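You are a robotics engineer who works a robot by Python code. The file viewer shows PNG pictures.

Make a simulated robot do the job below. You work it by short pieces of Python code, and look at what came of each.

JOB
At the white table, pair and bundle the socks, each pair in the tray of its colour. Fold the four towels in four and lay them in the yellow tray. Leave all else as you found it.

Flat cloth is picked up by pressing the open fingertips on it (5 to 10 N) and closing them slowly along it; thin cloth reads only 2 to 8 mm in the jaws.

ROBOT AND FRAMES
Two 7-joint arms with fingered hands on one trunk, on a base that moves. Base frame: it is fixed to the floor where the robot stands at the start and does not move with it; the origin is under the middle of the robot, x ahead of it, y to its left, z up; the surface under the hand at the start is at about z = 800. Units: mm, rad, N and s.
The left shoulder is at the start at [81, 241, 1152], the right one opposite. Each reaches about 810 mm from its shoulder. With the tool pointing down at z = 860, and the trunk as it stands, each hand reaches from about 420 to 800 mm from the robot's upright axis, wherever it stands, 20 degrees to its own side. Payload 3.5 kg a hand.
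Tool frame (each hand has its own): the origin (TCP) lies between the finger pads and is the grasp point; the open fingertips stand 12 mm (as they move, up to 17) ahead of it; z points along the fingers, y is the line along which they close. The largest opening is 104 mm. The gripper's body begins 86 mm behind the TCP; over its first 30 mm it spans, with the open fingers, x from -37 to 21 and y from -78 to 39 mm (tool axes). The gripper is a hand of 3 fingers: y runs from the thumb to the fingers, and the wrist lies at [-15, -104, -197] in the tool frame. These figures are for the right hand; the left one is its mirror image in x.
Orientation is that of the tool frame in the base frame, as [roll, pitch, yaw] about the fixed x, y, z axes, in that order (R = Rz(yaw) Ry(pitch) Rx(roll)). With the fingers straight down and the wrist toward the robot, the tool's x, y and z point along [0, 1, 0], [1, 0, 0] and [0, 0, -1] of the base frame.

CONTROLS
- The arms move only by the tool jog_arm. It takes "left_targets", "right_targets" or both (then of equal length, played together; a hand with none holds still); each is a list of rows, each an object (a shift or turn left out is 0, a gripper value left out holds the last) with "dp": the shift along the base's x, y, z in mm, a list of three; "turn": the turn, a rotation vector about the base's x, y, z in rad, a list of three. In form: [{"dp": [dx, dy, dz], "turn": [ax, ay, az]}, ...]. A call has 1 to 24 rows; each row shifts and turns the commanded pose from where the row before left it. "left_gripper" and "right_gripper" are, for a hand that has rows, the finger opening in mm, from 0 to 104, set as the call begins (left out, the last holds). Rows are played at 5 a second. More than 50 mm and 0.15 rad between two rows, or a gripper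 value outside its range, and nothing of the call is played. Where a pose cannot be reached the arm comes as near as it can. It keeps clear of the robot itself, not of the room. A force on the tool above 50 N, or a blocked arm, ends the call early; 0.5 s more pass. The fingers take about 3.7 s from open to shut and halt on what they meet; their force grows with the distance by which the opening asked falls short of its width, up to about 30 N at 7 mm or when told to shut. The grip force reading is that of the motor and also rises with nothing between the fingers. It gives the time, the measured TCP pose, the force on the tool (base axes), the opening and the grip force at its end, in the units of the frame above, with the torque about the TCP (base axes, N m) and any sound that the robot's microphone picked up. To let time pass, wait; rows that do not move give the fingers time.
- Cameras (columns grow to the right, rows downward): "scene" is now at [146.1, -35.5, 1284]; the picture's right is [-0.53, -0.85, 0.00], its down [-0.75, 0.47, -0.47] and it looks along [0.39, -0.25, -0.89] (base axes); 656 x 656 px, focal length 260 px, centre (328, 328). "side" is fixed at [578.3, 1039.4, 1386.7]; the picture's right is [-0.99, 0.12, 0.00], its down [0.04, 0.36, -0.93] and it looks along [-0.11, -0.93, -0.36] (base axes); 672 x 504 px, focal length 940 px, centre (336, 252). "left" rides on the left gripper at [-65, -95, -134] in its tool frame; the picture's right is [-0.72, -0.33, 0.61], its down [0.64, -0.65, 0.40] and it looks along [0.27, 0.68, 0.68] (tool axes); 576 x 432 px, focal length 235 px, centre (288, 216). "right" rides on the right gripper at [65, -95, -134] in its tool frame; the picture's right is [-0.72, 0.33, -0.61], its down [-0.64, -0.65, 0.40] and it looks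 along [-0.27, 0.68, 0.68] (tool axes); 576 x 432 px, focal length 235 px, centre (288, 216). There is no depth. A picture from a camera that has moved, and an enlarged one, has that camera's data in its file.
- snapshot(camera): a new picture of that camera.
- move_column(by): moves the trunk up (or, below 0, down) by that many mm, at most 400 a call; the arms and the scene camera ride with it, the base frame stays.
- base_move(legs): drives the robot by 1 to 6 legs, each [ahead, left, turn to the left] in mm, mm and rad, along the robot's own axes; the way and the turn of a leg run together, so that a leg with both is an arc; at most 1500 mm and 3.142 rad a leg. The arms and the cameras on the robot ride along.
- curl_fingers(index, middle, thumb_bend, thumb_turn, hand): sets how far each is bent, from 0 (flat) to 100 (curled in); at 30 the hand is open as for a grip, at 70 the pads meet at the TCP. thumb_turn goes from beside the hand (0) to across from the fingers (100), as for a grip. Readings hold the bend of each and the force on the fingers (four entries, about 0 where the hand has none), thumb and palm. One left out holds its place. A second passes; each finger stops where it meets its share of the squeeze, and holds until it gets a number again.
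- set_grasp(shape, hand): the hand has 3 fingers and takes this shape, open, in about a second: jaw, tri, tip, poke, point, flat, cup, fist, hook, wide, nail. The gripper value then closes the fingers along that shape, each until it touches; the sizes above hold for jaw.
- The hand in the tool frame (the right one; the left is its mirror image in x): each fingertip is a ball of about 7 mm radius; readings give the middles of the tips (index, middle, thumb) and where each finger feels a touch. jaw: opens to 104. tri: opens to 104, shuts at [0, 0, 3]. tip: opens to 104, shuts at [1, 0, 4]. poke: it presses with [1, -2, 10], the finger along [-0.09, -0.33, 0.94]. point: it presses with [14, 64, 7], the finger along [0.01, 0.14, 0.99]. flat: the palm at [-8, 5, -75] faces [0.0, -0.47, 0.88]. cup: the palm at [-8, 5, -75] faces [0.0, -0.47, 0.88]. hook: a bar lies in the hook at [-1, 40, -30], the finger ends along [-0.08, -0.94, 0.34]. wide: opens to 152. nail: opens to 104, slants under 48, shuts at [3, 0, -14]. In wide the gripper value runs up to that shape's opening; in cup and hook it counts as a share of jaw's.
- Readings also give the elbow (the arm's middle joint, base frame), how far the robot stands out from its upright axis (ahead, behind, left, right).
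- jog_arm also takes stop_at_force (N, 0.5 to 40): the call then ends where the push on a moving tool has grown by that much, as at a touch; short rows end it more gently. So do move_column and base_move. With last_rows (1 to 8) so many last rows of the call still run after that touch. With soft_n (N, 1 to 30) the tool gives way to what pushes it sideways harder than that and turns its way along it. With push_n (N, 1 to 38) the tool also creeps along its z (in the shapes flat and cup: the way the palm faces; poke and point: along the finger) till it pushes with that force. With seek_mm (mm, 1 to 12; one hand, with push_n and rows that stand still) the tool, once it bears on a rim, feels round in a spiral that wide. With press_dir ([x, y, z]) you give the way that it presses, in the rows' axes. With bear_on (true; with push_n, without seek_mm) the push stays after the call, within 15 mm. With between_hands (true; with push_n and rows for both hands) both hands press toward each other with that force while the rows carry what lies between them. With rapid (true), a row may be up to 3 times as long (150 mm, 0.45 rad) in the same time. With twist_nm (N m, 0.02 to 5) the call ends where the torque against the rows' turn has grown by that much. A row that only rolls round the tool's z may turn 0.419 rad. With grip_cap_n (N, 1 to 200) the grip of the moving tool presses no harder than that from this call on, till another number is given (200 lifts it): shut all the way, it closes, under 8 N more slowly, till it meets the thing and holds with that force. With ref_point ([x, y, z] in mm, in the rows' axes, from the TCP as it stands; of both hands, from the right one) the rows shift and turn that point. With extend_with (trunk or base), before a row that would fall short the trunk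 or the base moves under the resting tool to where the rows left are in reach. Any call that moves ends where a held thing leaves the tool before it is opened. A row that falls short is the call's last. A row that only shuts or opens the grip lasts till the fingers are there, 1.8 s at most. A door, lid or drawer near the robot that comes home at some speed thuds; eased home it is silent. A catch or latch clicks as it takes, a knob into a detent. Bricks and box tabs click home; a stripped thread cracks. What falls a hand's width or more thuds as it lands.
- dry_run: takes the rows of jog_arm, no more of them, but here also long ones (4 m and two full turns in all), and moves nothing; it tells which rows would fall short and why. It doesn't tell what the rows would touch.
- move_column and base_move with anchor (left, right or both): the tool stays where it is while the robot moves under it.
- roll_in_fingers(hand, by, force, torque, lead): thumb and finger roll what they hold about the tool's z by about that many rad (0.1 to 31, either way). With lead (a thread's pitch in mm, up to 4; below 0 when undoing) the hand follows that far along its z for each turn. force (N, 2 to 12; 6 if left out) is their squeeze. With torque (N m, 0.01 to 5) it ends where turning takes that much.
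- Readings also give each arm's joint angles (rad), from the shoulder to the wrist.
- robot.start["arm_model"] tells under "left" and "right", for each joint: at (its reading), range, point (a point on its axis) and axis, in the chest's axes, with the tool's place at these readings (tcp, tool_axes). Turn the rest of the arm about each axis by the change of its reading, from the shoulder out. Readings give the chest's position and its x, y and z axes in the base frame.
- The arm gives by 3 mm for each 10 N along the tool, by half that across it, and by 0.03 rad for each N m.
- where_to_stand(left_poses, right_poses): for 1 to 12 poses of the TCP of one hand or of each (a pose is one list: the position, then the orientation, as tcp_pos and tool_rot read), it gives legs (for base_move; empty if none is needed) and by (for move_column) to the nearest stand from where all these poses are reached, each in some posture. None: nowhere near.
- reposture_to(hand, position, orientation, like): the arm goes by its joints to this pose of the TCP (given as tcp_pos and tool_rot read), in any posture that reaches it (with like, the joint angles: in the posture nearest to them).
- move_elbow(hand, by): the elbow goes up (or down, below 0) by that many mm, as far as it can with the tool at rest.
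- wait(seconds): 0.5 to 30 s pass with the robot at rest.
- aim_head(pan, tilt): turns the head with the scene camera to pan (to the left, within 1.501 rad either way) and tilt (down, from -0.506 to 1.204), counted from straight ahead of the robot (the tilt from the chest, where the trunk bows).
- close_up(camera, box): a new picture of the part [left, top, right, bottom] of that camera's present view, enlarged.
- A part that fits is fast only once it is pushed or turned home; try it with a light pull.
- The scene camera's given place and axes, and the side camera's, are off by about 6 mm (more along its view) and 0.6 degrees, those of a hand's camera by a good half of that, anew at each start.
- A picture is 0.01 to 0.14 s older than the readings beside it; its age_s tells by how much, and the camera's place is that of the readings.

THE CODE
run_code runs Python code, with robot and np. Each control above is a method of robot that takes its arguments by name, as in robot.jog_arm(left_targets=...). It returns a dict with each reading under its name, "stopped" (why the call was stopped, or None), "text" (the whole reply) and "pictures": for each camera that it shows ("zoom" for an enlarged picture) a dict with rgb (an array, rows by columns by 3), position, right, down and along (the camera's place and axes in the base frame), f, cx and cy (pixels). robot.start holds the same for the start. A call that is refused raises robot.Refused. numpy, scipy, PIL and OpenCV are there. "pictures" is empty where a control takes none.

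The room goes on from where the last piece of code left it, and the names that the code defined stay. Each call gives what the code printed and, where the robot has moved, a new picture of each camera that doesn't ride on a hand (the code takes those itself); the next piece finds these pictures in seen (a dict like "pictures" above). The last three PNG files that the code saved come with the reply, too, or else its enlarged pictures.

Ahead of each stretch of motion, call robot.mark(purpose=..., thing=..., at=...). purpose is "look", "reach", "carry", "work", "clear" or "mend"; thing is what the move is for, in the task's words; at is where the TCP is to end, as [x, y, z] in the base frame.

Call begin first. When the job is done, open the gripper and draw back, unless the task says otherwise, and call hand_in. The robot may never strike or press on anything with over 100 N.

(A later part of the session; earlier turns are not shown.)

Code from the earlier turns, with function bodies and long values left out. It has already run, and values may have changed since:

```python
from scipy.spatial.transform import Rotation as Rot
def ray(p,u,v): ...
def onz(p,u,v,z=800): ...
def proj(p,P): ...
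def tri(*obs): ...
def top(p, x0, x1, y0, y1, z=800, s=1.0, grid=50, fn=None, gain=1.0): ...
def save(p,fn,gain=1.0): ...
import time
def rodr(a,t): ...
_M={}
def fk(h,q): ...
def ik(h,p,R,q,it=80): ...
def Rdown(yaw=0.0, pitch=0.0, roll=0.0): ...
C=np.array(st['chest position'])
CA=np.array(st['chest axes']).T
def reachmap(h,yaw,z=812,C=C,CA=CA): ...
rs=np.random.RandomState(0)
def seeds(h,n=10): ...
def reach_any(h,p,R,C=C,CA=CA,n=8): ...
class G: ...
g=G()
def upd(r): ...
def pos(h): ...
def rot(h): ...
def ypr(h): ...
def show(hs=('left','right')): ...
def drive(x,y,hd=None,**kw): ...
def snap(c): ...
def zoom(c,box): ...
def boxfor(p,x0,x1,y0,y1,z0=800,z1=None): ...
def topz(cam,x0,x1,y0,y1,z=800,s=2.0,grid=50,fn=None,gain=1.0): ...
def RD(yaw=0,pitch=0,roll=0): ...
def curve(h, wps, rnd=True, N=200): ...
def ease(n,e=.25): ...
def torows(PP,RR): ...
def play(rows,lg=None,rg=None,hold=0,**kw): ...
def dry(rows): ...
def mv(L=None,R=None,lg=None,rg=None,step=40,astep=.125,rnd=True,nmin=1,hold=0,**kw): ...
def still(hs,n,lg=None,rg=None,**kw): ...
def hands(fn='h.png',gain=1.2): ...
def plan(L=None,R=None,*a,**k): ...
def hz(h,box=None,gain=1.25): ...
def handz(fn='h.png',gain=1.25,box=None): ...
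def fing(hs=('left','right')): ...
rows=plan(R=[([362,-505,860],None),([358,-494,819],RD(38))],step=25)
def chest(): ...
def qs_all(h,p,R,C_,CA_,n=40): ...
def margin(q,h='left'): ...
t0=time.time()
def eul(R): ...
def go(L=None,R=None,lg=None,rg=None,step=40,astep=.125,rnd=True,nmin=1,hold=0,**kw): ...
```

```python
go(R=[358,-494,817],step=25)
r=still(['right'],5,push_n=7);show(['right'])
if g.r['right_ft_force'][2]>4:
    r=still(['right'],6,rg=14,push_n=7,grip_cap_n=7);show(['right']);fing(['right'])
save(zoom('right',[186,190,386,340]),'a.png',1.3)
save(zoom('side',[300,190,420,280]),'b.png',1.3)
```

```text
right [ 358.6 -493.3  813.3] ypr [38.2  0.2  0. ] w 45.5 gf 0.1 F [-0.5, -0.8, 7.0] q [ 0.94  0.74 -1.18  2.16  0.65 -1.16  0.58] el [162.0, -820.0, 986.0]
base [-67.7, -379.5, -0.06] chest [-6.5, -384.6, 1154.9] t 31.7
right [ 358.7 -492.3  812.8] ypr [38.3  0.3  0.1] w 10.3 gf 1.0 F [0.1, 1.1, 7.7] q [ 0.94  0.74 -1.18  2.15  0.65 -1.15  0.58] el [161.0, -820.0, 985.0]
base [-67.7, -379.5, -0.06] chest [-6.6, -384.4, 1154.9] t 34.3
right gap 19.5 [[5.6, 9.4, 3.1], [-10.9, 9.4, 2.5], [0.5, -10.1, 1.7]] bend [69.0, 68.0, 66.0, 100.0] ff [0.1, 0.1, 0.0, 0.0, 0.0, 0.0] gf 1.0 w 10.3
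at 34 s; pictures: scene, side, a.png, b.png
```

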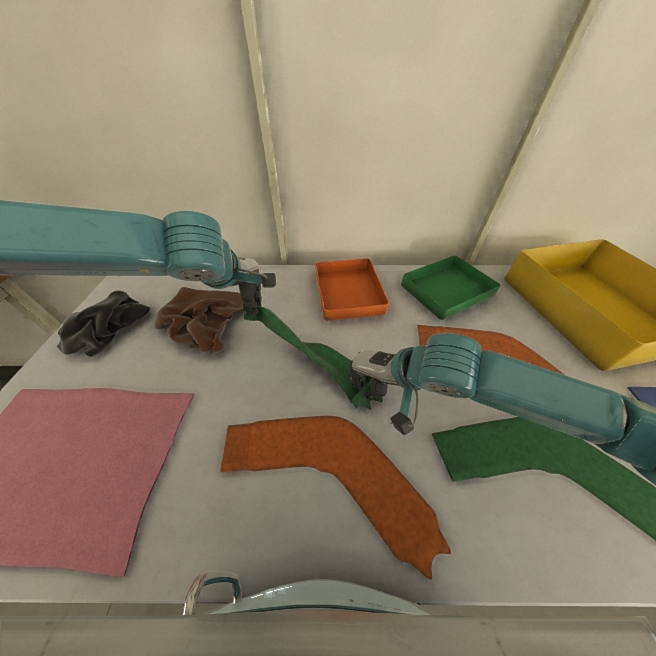

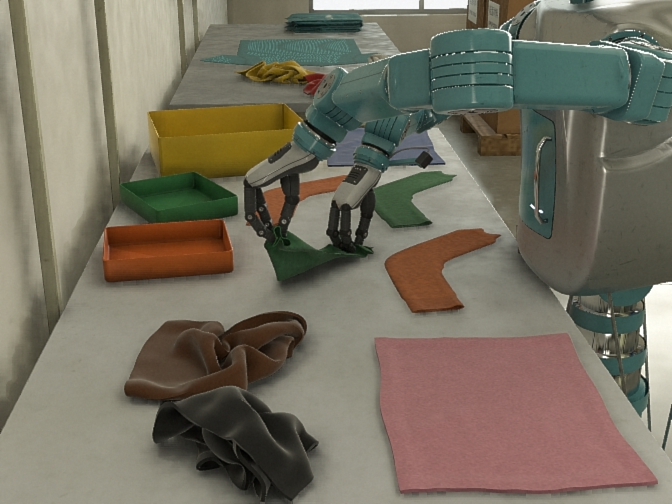

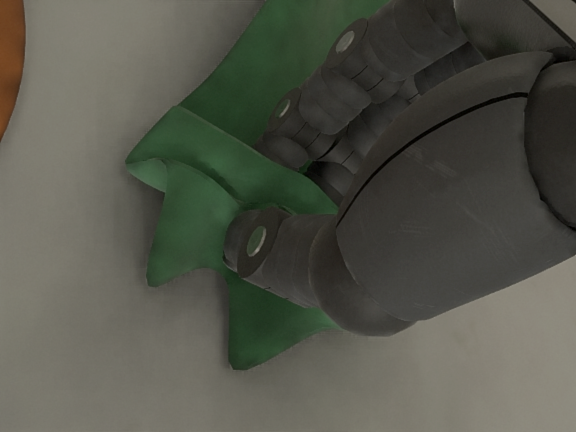

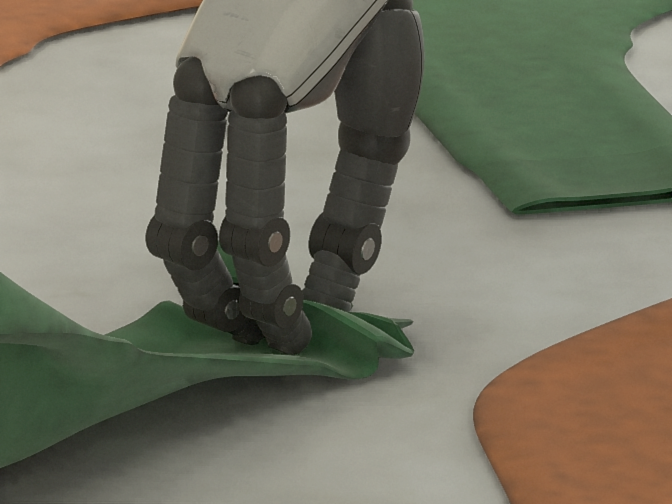

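```python
r=still(['right'],4,rg=0,push_n=6,grip_cap_n=7);show(['right']);fing(['right'])
save(zoom('right',[186,190,386,340]),'a.png',1.3)
```

```text
right [ 358.5 -492.8  812.5] ypr [38.2  0.2  0.1] w 8.5 gf 7.4 F [1.6, 0.9, 5.5] q [ 0.94  0.74 -1.18  2.16  0.65 -1.16  0.58] el [161.0, -820.0, 985.0]
base [-67.7, -379.5, -0.06] chest [-6.3, -384.5, 1154.9] t 35.2
right gap 15.9 [[5.7, 8.0, 2.9], [-11.2, 7.9, 2.3], [1.2, -7.9, 2.1]] bend [70.0, 70.0, 67.0, 100.0] ff [0.0, 0.0, 0.0, 0.1, 0.0, 0.0] gf 7.4 w 8.5
at 35 s; pictures: scene, side, a.png
```

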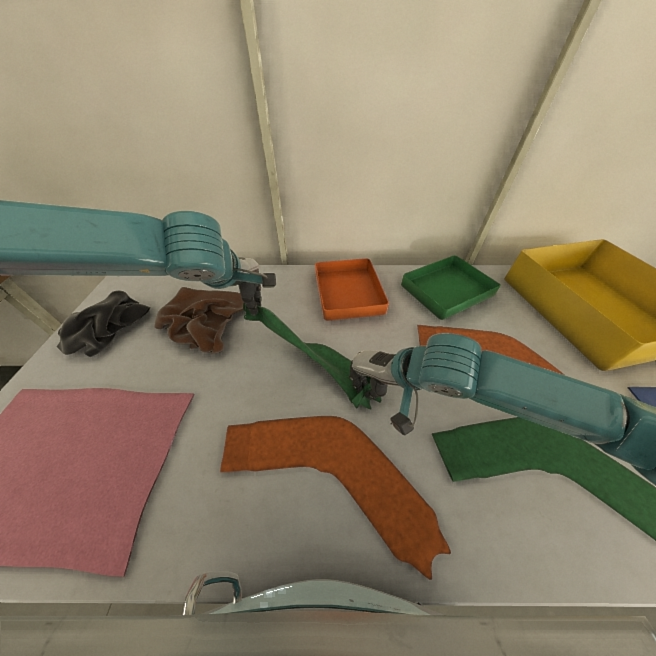

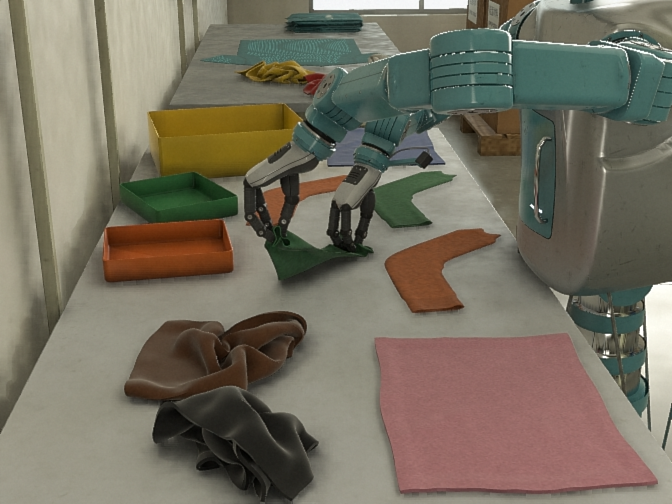

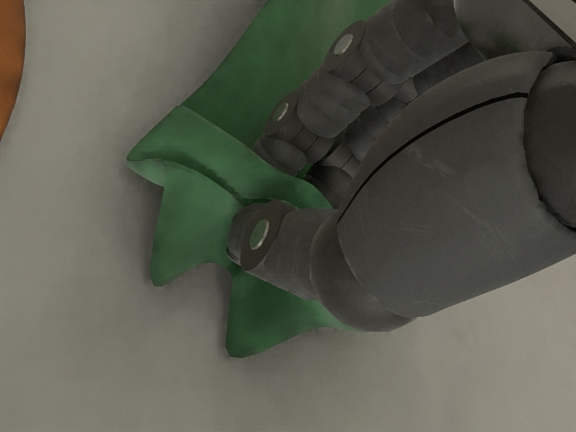

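```python
robot.mark(purpose='carry',thing='green sock, onto its mate',at=[226,-638,830])
go(R=[372,-503,921],step=25);show();fing()
save(zoom('side',[240,170,420,300]),'b.png',1.3)
```

```text
left [ 509.6 -271.9  921. ] ypr [-2.2 -0.2  0. ] w 0.0 gf 30.3 F [0.0, -0.2, 0.2] q [ 1.95  0.62 -1.95  1.86 -2.14  1.13 -1.68] el [295.0, -8.0, 1195.0]
right [ 371.8 -503.6  918.7] ypr [38.2 -0.1  0. ] w 6.0 gf 7.1 F [-0.2, 0.6, 0.3] q [ 1.15  0.74 -1.03  2.23  0.94 -1.37  0.57] el [193.0, -824.0, 1031.0]
base [-67.7, -379.5, -0.06] chest [-6.1, -384.5, 1154.9] t 36.8
left gap 13.2 [[-6.0, 3.0, 4.3], [8.7, 2.3, 3.6], [-0.4, -10.6, 3.8]] bend [70.0, 71.0, 70.0, 100.0] ff [0.0, 0.1, 0.0, 0.1, 0.0, 0.0] gf 30.3 w 0.0
right gap 15.9 [[5.2, 8.4, 3.4], [-11.2, 7.9, 2.3], [-0.2, -7.8, 1.9]] bend [70.0, 70.0, 68.0, 100.0] ff [0.1, 0.0, 0.0, 0.1, 0.0, 0.0] gf 7.1 w 6.0
at 37 s; pictures: scene, side, b.png
```

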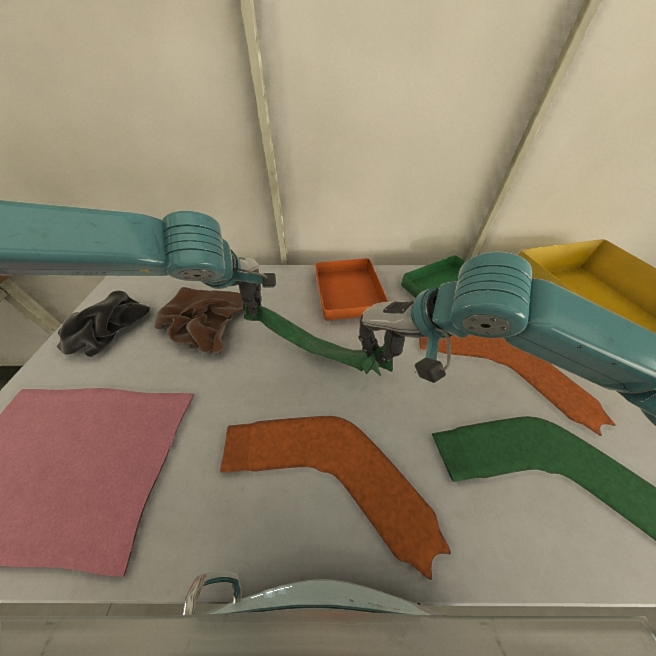

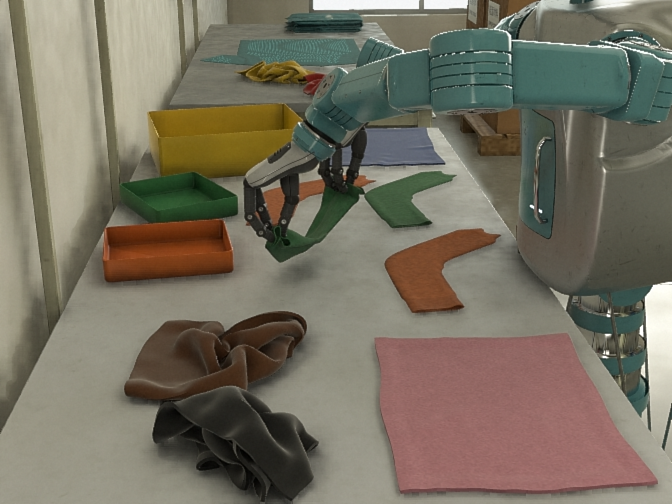

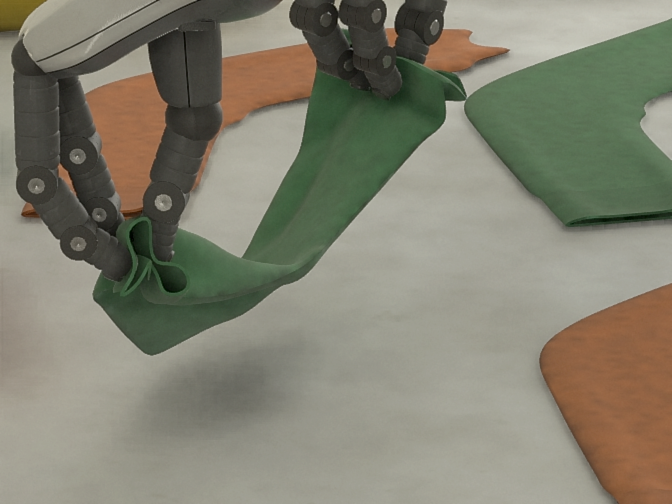

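```python
drive(-285,-760,-0.058);show();fing()
q=topz('scene',20,350,-1000,-560,z=804,s=2,fn='a.png',gain=1.15)
hands()
```

```text
left [ 288.8 -651.3  920.7] ypr [-2.6 -0.2  0. ] w 0.0 gf 29.9 F [0.4, 0.0, -0.2] q [ 1.95  0.62 -1.95  1.86 -2.14  1.13 -1.68] el [76.0, -386.0, 1195.0]
right [ 149.  -882.8  918.1] ypr [37.7 -0.1  0. ] w 6.0 gf 7.1 F [0.4, 0.4, 0.7] q [ 1.15  0.74 -1.03  2.24  0.94 -1.37  0.57] el [-33.0, -1203.0, 1031.0]
base [-288.3, -757.6, -0.069] chest [-227.6, -760.4, 1154.8] t 39.9
left gap 13.2 [[-6.0, 3.0, 4.3], [8.7, 2.3, 3.6], [-0.4, -10.6, 3.8]] bend [70.0, 71.0, 70.0, 100.0] ff [0.0, 0.0, 0.0, 0.1, 0.0, 0.0] gf 29.9 w 0.0
right gap 15.9 [[5.2, 8.4, 3.4], [-11.2, 7.9, 2.3], [-0.2, -7.8, 1.9]] bend [70.0, 70.0, 68.0, 100.0] ff [0.0, 0.1, 0.1, 0.0, 0.1, 0.0] gf 7.1 w 6.0
at 40 s; pictures: scene, side, a.png, h.png
```

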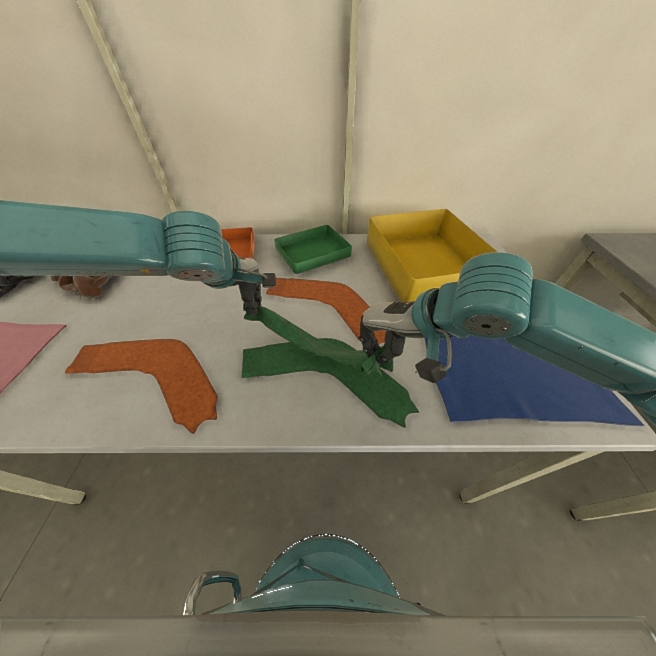

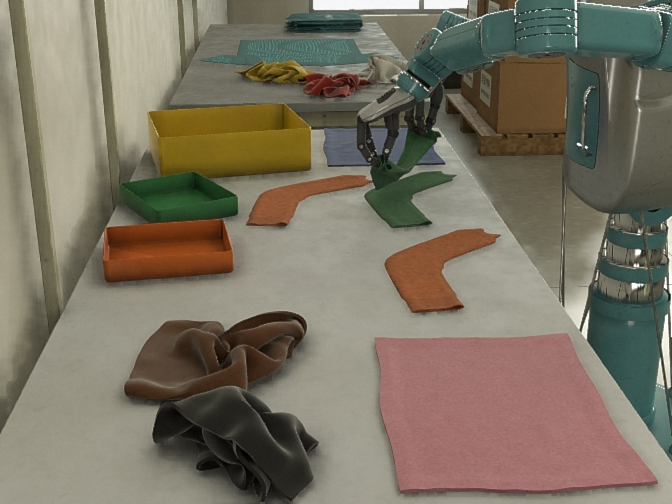

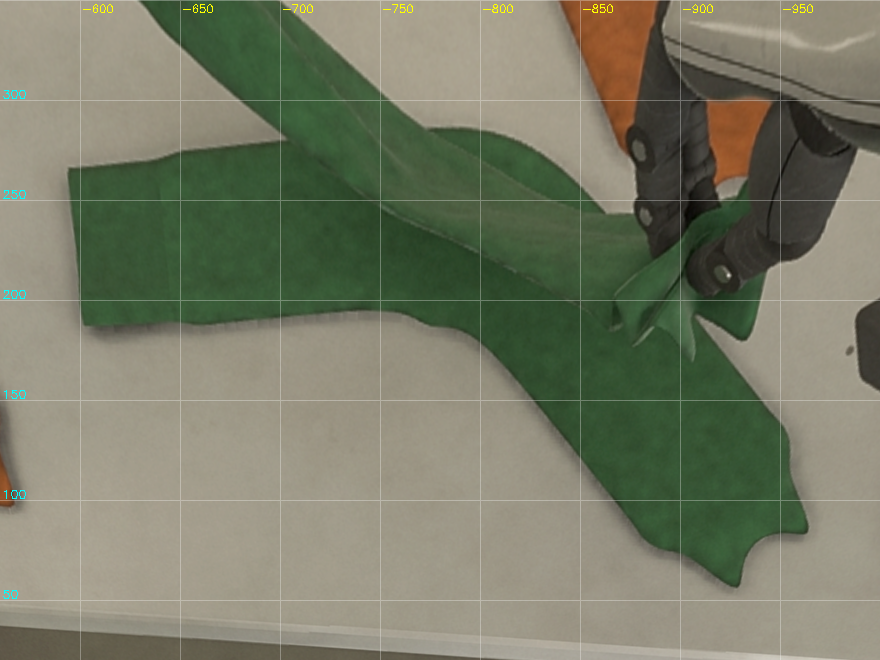

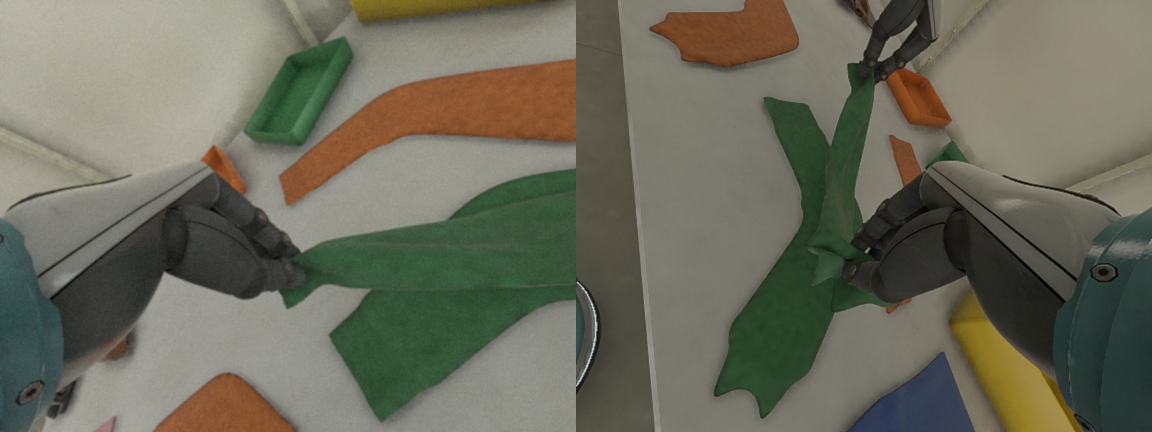

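```python
go(L=[([284,-656,880],None),([262,-646,840],None),([234,-636,820],RD(5))],R=[([178,-915,880],None),([155,-914,840],None),([126,-903,820],RD(41))],step=20)
show();fing()
q=topz('scene',20,350,-1000,-560,z=806,s=2,fn='a.png',gain=1.15)
hands()
```

```text
left [ 234.2 -636.8  820.3] ypr [ 5.  -0.  -0.1] w 0.0 gf 30.1 F [0.2, 0.1, 0.6] q [ 1.74  0.64 -2.03  2.   -2.47  1.23 -1.31] el [77.0, -383.0, 1137.0]
right [ 125.8 -904.   820.1] ypr [41.1 -0.1  0.1] w 6.0 gf 6.7 F [1.0, 0.5, 0.6] q [ 0.9   0.85 -1.1   2.21  0.76 -1.11  0.45] el [-86.0, -1223.0, 997.0]
base [-288.6, -758.1, -0.069] chest [-228.1, -761.3, 1154.9] t 42.3
left gap 13.2 [[-6.0, 3.0, 4.3], [8.7, 2.3, 3.6], [-0.4, -10.6, 3.8]] bend [70.0, 71.0, 70.0, 100.0] ff [0.0, 0.1, 0.0, 0.1, 0.0, 0.0] gf 30.1 w 0.0
right gap 16.5 [[5.6, 9.5, 2.6], [-11.2, 7.9, 2.3], [-0.2, -7.8, 1.9]] bend [70.0, 70.0, 68.0, 100.0] ff [0.0, 0.0, 0.0, 0.0, 0.0, 0.0] gf 6.7 w 6.0
at 42 s; pictures: scene, side, a.png, h.png
```

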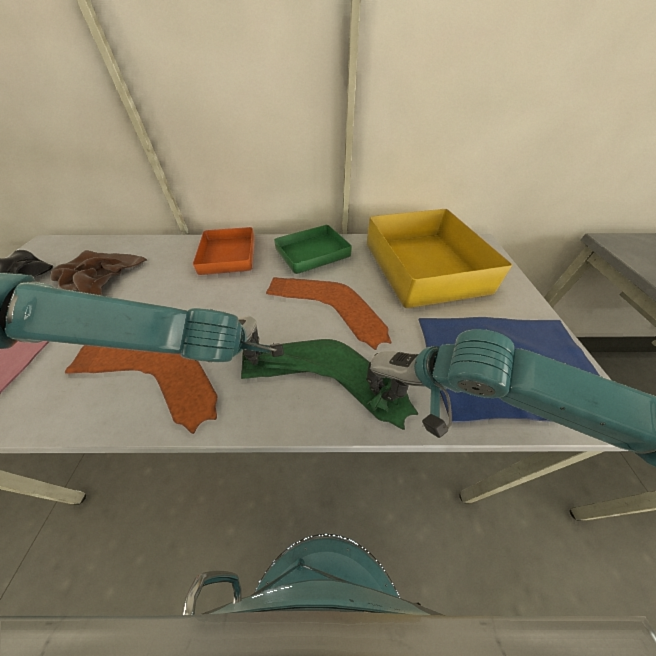

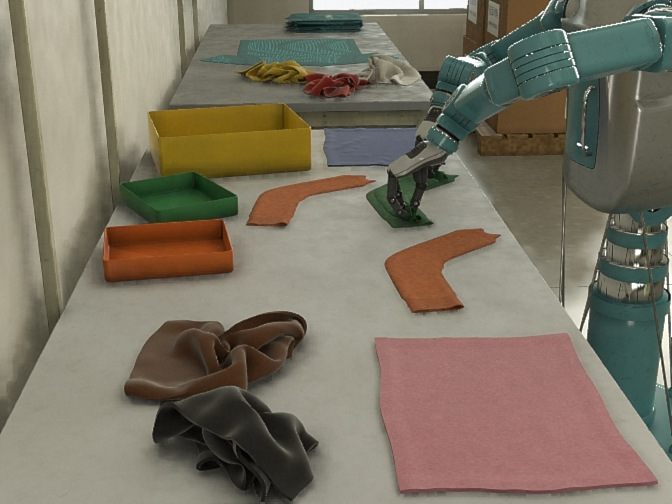

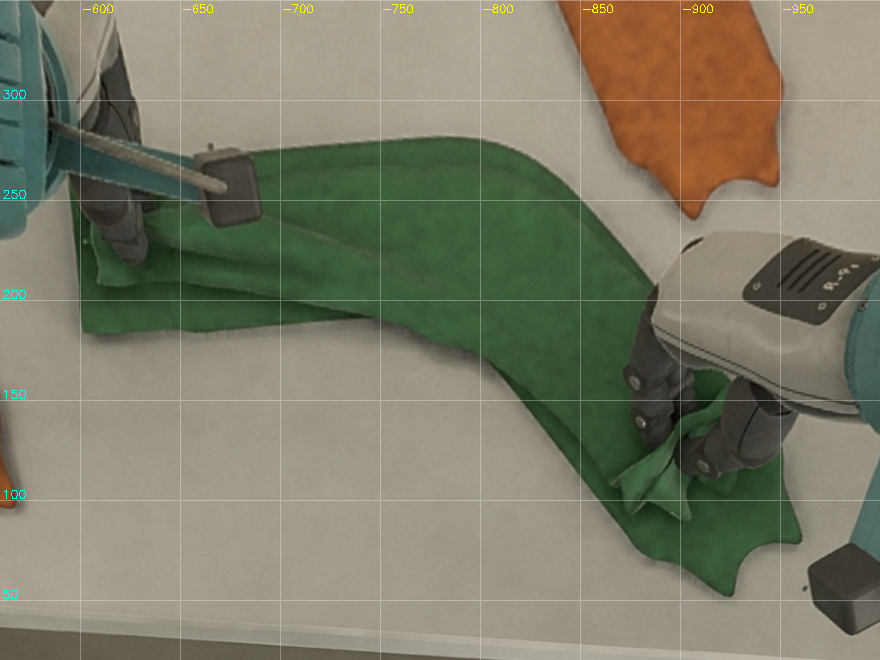

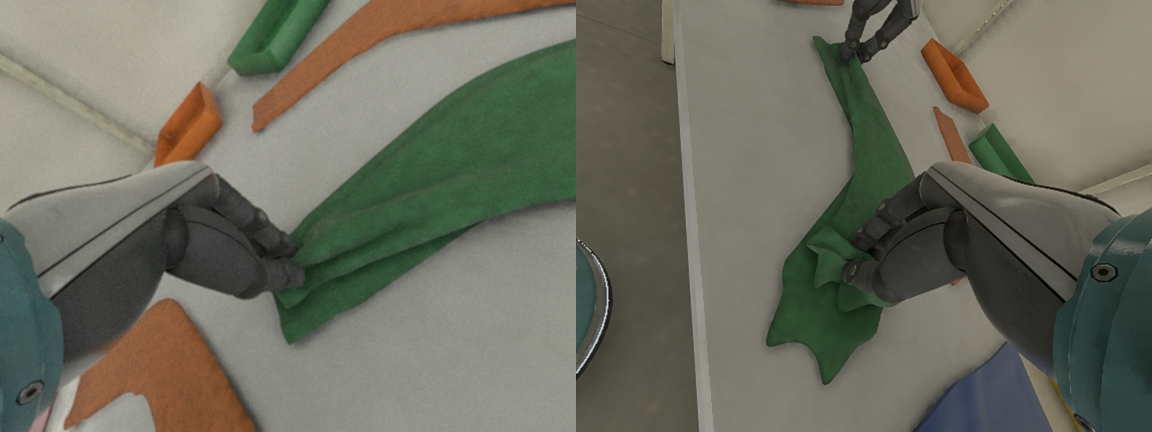

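```python
robot.mark(purpose='clear',thing='green socks',at=[225,-620,890])
play({'left':[{}]*7,'right':[{'dp':[-1.8,-1.6,0]}]*7},lg=56,rg=56)
go(L=[([232,-634,860],None),([225,-610,900],None)],R=[([112,-915,860],None),([110,-918,880],None)],step=25)
show()
q=topz('scene',20,350,-1000,-560,z=806,s=2,fn='a.png',gain=1.15)
save(zoom('side',[340,150,480,250]),'b.png',1.3)
hands()
```

```text
left [ 224.7 -609.9  899.6] ypr [ 4.9 -0.  -0.1] w 56.1 gf 0.0 F [0.3, 0.2, -0.2] q [ 1.93  0.78 -1.99  2.16 -2.29  1.29 -1.43] el [52.0, -346.0, 1183.0]
right [ 110.6 -918.4  879.8] ypr [41.1 -0.1  0.1] w 55.0 gf 0.1 F [-0.4, 0.4, -0.2] q [ 0.99  0.94 -1.02  2.35  0.91 -1.22  0.48] el [-87.0, -1241.0, 1025.0]
base [-288.6, -758.1, -0.069] chest [-227.8, -761.3, 1154.2] t 45.6
at 46 s; pictures: scene, side, a.png, b.png, h.png
```

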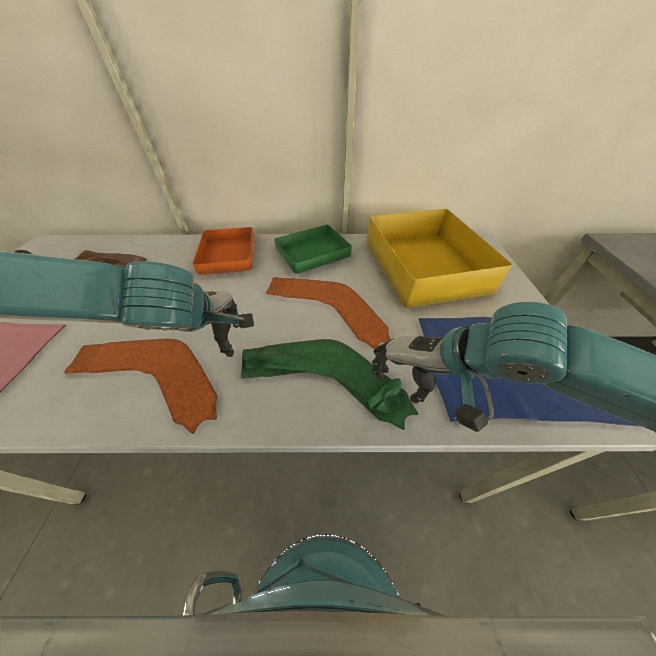

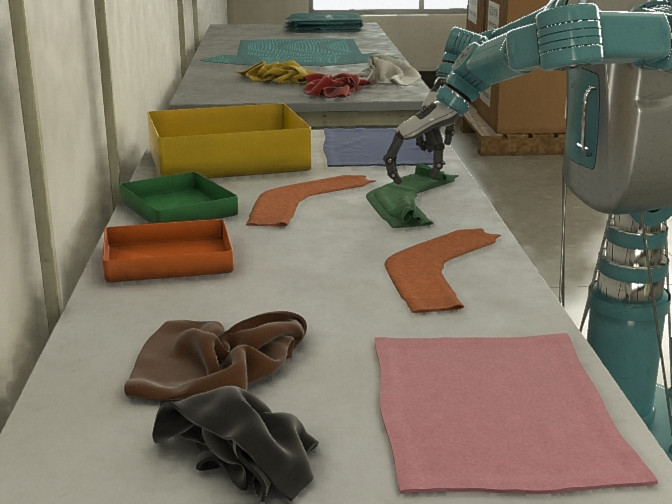

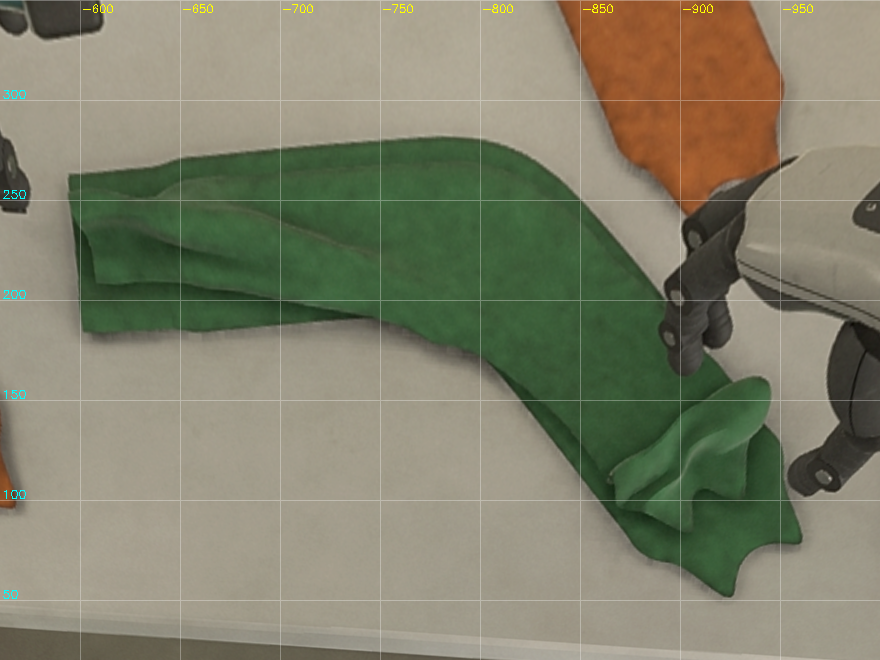

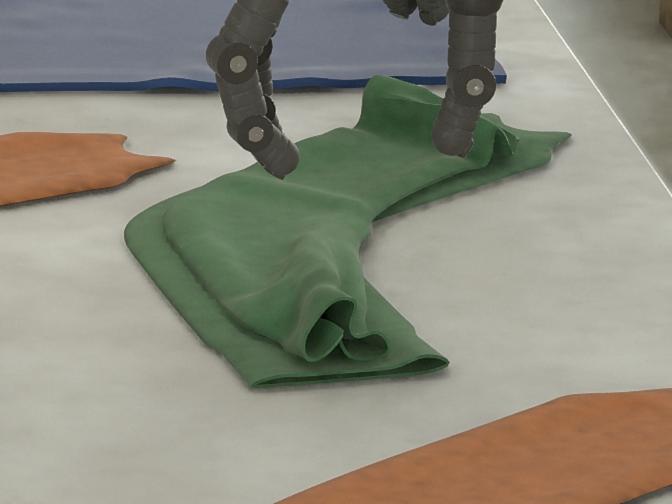

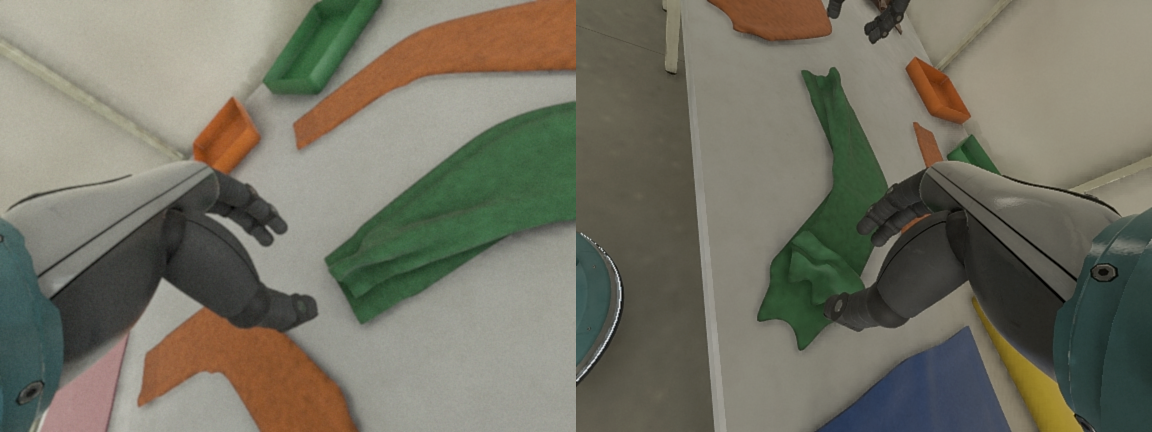

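```python
def press(hs,f=7,n=4):
    r=still(hs,n,push_n=f)
    k=0
    while min(g.r[h+'_ft_force'][2] for h in hs)<f*.6 and k<2:
        r=still(hs,3,push_n=f);k+=1
    return r
def pinch(hs,side=0,cap=10,f=7,extra=3):
    # side=+1: the fingers stay where they are, -1: the thumb stays
    rows={};n=0
    if not isinstance(side,dict): side={h:side for h in hs}
    w=max(g.r[h+'_gripper_width'] for h in hs);n=int(np.ceil(w/5.6))
    for h in hs:
        y=rot(h)[:,1].copy();y[2]=0;y/=np.linalg.norm(y)
        d=side[h]*max(g.r[h+'_gripper_width']-4,0)/2
        rows[h]=[{'dp':(y*d/n).tolist()}]*n+[{}]*extra
    return play(rows,lg=0 if 'left' in hs else None,rg=0 if 'right' in hs else None,push_n=f,grip_cap_n=cap)
robot.mark(purpose='reach',thing='toes of the green pair',at=[122,-906,815])
go(R=[([118,-910,850],None),([122,-906,821],RD(39))],rg=68,step=18)
press(['right']);show(['right'])
pinch(['right'],side=1);show(['right']);fing(['right'])
save(zoom('right',[146,160,426,370]),'a.png',1.3)
save(zoom('side',[340,140,480,245]),'b.png',1.3)
```

```text
right [ 123.  -905.7  814.2] ypr [39.1  0.7 -0.4] w 66.7 gf 0.1 F [0.5, -1.3, 6.6] q [ 0.87  0.86 -1.12  2.22  0.69 -1.09  0.5 ] el [-92.0, -1225.0, 995.0]
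base [-288.6, -758.1, -0.069] chest [-228.6, -761.3, 1155.1] t 48.5
right [ 146.  -885.5  815.3] ypr [39.2  0.3 -0.2] w 0.0 gf 10.5 F [-0.8, 1.1, 6.8] q [ 0.92  0.76 -1.12  2.13  0.71 -1.13  0.48] el [-69.1, -1203.0, 987.0]
base [-288.6, -758.0, -0.069] chest [-228.6, -761.1, 1155.0] t 52.1
right gap 16.8 [[5.3, 4.4, 5.3], [-12.7, 4.9, 3.7], [-0.1, -12.1, 5.3]] bend [68.0, 70.0, 70.0, 100.0] ff [0.0, 0.0, 0.1, 0.0, 0.0, 0.0] gf 10.5 w 0.0
at 52 s; pictures: scene, side, a.png, b.png
```

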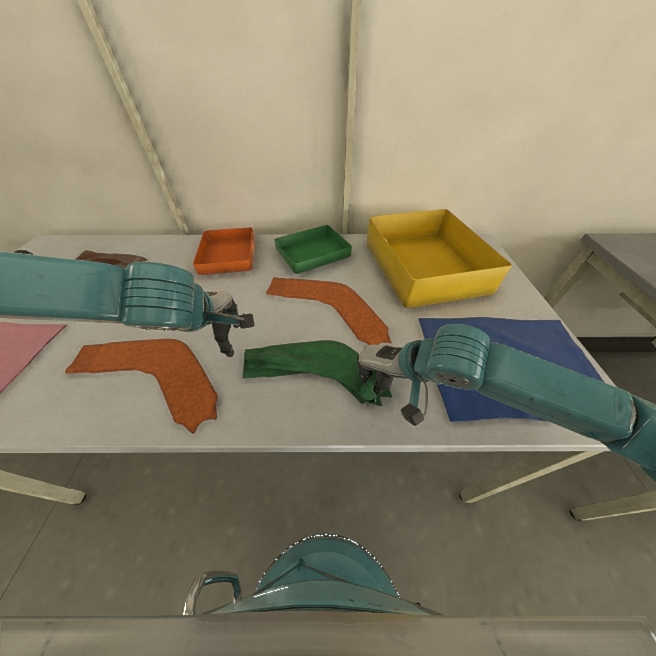

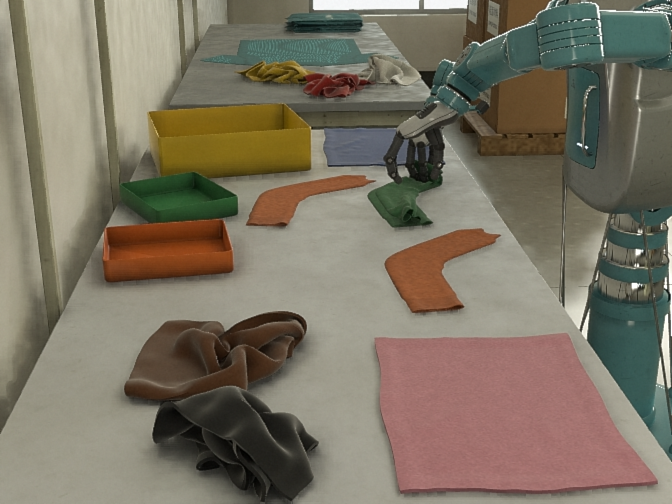

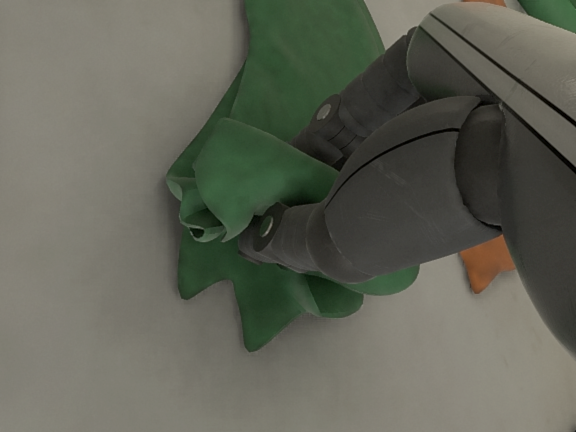

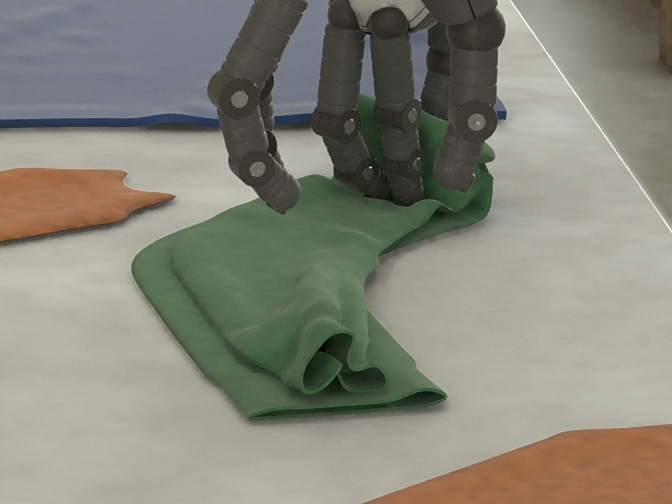

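```python
robot.mark(purpose='work',thing='green pair: roll the feet onto the legs',at=[224,-722,832])
go(R=[([150,-878,850],RD(41)),([172,-835,895],None),([205,-765,895],None),([224,-725,855],None),([224,-724,834],RD(92))],step=22)
show();fing(['right'])
q=topz('scene',100,350,-900,-560,z=810,s=2,fn='a.png',gain=1.15)
save(zoom('side',[340,140,480,245]),'b.png',1.3)
hands()
```

```text
left [ 224.3 -610.   899.8] ypr [ 4.9 -0.   0. ] w 56.1 gf 0.0 F [0.3, 0.0, -0.2] q [ 1.93  0.78 -1.99  2.15 -2.29  1.29 -1.42] el [52.0, -346.0, 1184.0]
right [ 223.9 -724.2  830.8] ypr [91.6 -0.1  0.3] w 0.0 gf 10.0 F [-0.6, 0.0, 1.0] q [ 1.24  0.1  -1.16  1.18  1.42 -1.2  -0.79] el [45.0, -1026.0, 1017.0]
base [-288.6, -758.1, -0.069] chest [-228.2, -761.3, 1155.0] t 55.8
right gap 15.8 [[5.7, 5.8, 5.1], [-10.7, 4.9, 4.2], [1.2, -10.4, 3.9]] bend [68.0, 70.0, 70.0, 100.0] ff [0.0, 0.0, 0.0, 0.0, 0.0, 0.1] gf 10.0 w 0.0
at 58 s; pictures: scene, side, a.png, b.png, h.png
```

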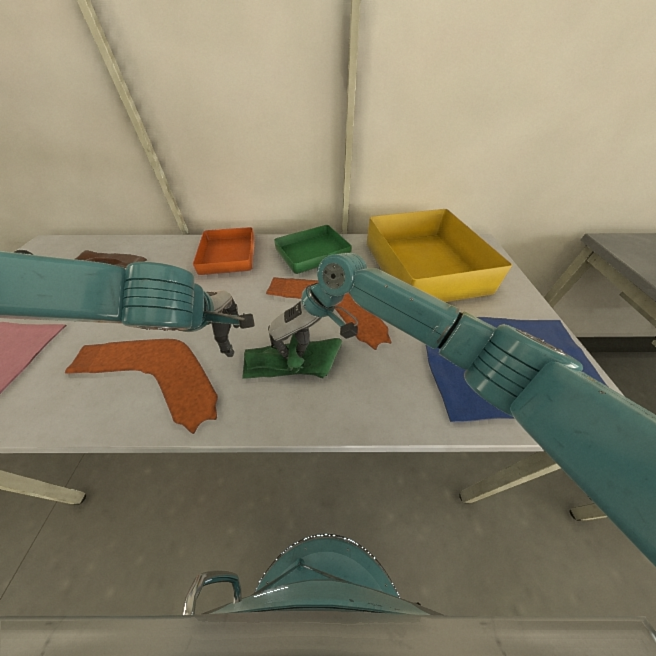

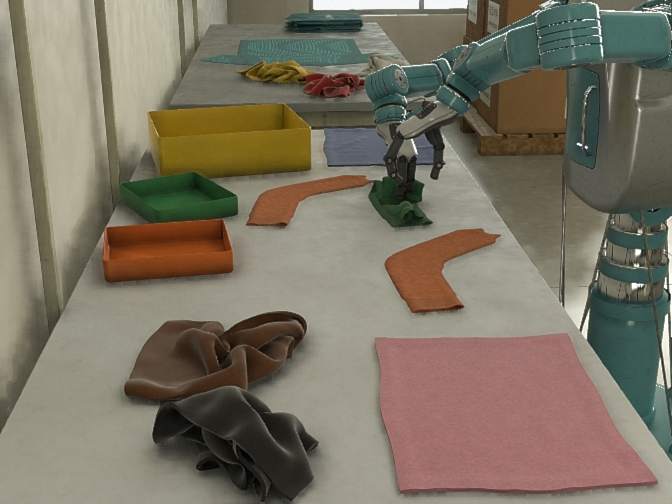

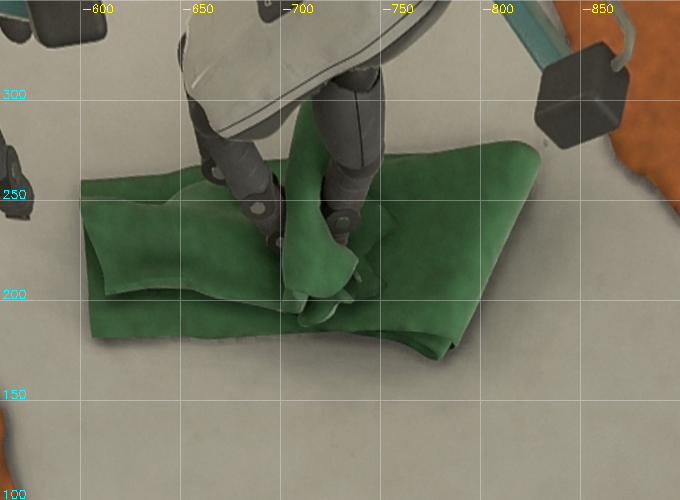

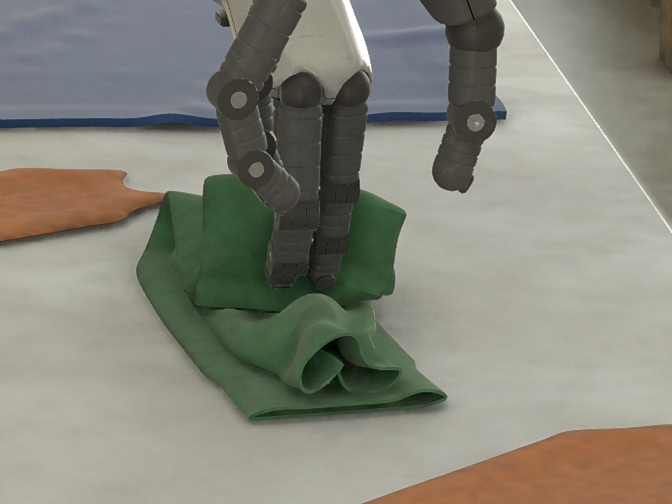

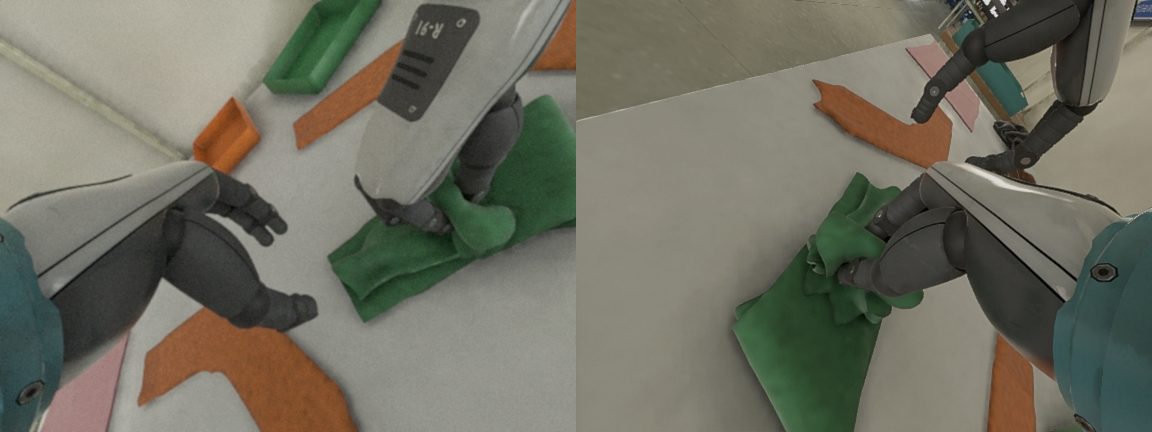

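```python
robot.mark(purpose='clear',thing='toes of the green pair',at=[226,-735,885])
still(['right'],4,rg=42)
robot.mark(purpose='reach',thing='heel end of the green pair',at=[229,-798,815])
go(R=[([224,-728,880],None),([226,-770,895],None),([229,-800,860],RD(82))],step=25)
show(['right'])
q=topz('scene',100,350,-900,-560,z=810,s=2,fn='a.png',gain=1.15)
save(zoom('side',[340,140,480,245]),'b.png',1.3)
hands()
```

```text
right [ 229.3 -800.3  859.7] ypr [82.3 -0.  -0.1] w 40.0 gf 0.1 F [-0.3, 0.4, 0.8] q [ 1.24  0.35 -1.11  1.44  1.41 -1.21 -0.61] el [30.0, -1099.0, 1021.0]
base [-288.6, -758.1, -0.069] chest [-228.2, -761.4, 1155.1] t 62.2
at 62 s; pictures: scene, side, a.png, b.png, h.png
```

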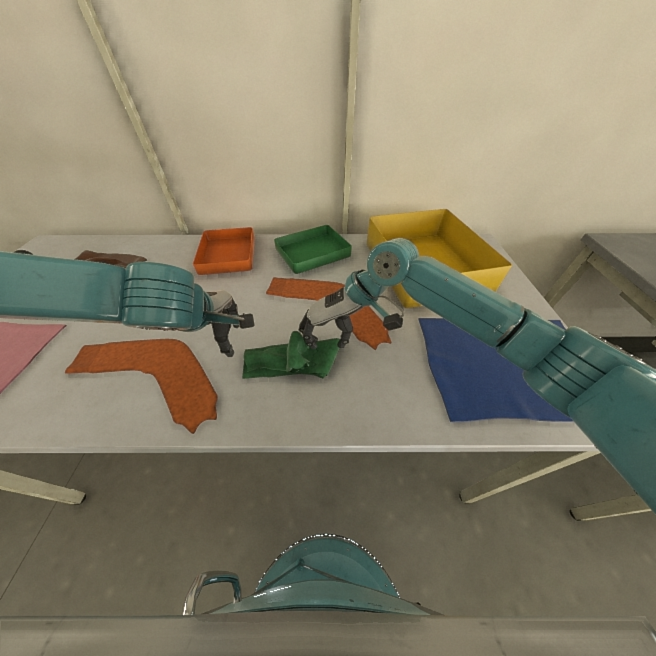

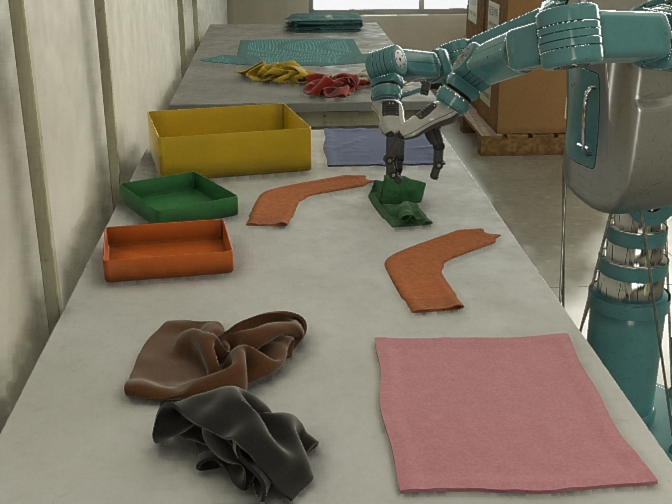

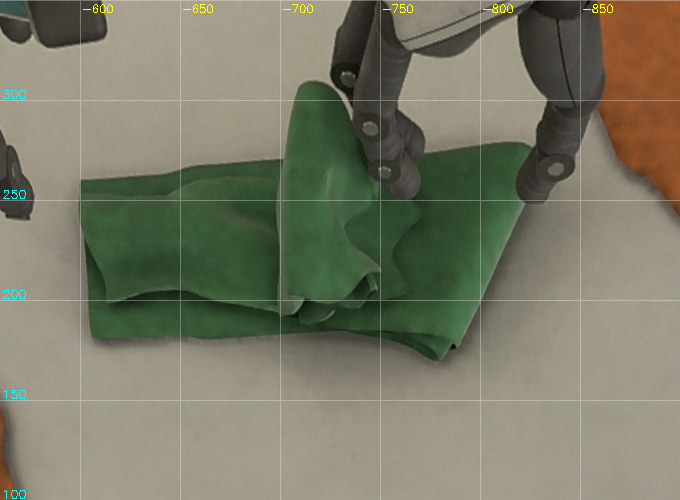

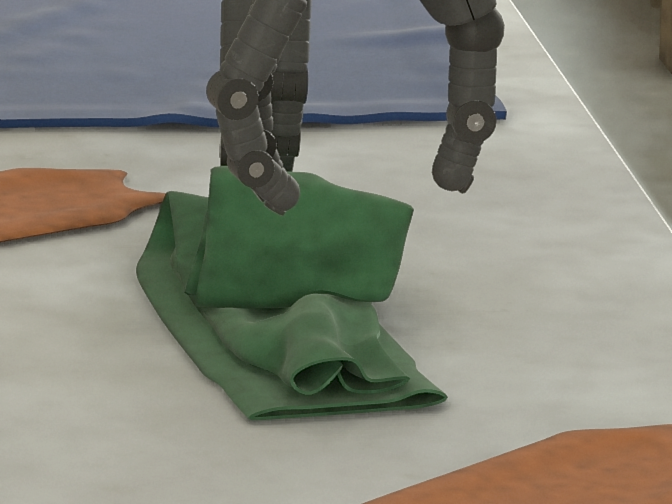

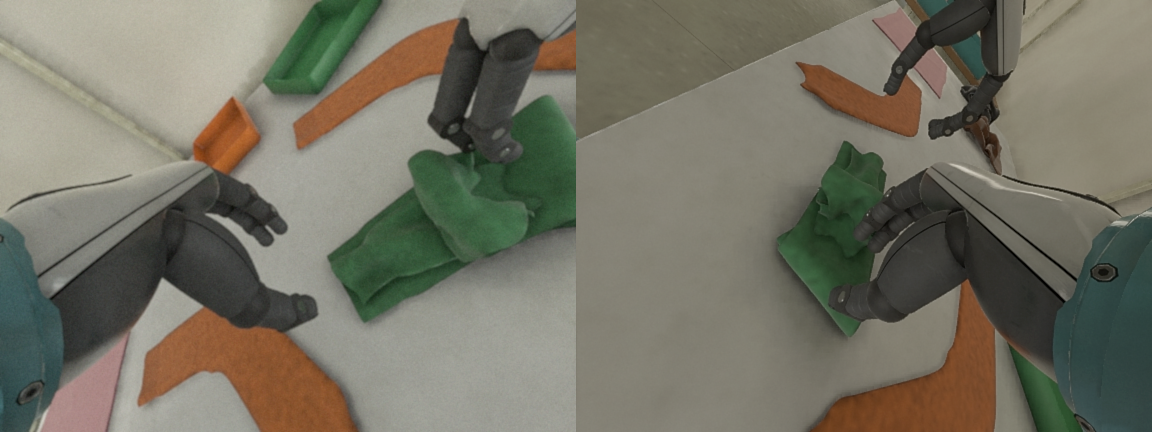

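```python
go(R=[([229,-802,823],RD(78))],step=18)
press(['right']);show(['right'])
pinch(['right'],side=1);show(['right']);fing(['right'])
save(zoom('right',[146,160,426,370]),'a.png',1.3)
save(zoom('scene',[230,290,390,400]),'b.png',1.3)
for pit in (0,-20,-35):
    print(pit,dry(plan(R=[([234,-775,860],None),([228,-720,895],None),([224,-660,880],None),([222,-645,845],RD(98,pit))],step=22))[:200])
```

```text
right [ 229.1 -801.7  819.7] ypr [78.1  0.4 -0.2] w 40.9 gf 0.0 F [-0.2, -0.7, 5.3] q [ 1.16  0.35 -1.13  1.42  1.34 -1.12 -0.58] el [19.0, -1100.0, 1002.0]
base [-288.6, -758.1, -0.069] chest [-228.7, -761.4, 1155.2] t 64.6
right [ 233.3 -783.5  819.4] ypr [78.1  0.2 -0.2] w 0.0 gf 10.1 F [-0.2, -0.7, 6.8] q [ 1.18  0.3  -1.14  1.38  1.32 -1.11 -0.57] el [25.0, -1084.0, 1002.0]
base [-288.6, -758.1, -0.069] chest [-228.7, -761.4, 1155.1] t 67.4
right gap 15.3 [[7.9, 2.0, 3.8], [-11.1, 4.8, 2.9], [0.0, -11.9, 3.8]] bend [70.0, 71.0, 69.0, 100.0] ff [0.0, 0.0, 0.1, 0.0, 0.1, 0.0] gf 10.1 w 0.0
0 every row is in reach
right fingertips at the last pose, as now bent (base frame): [[213.0, -645.0, 838.0], [233.0, -638.0, 839.0], [223.0, -657.0, 838.0]]
-20 right hand would fall short: row 12 (row 12: joint 2 at its end (1 is at the shoulder); short by 5.0 mm and 0.017 rad; the last pose is in reach with the trunk moved by -50.0 mm; with extend_with the 
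-35 right hand would fall short: row 9, 10, 11, 12 (row 9: joint 2 at its end (1 is at the shoulder); short by 4.0 mm and 0.017 rad; no clear posture reaches the last pose from here; it does with the base
at 68 s; pictures: scene, side, a.png, b.png
```

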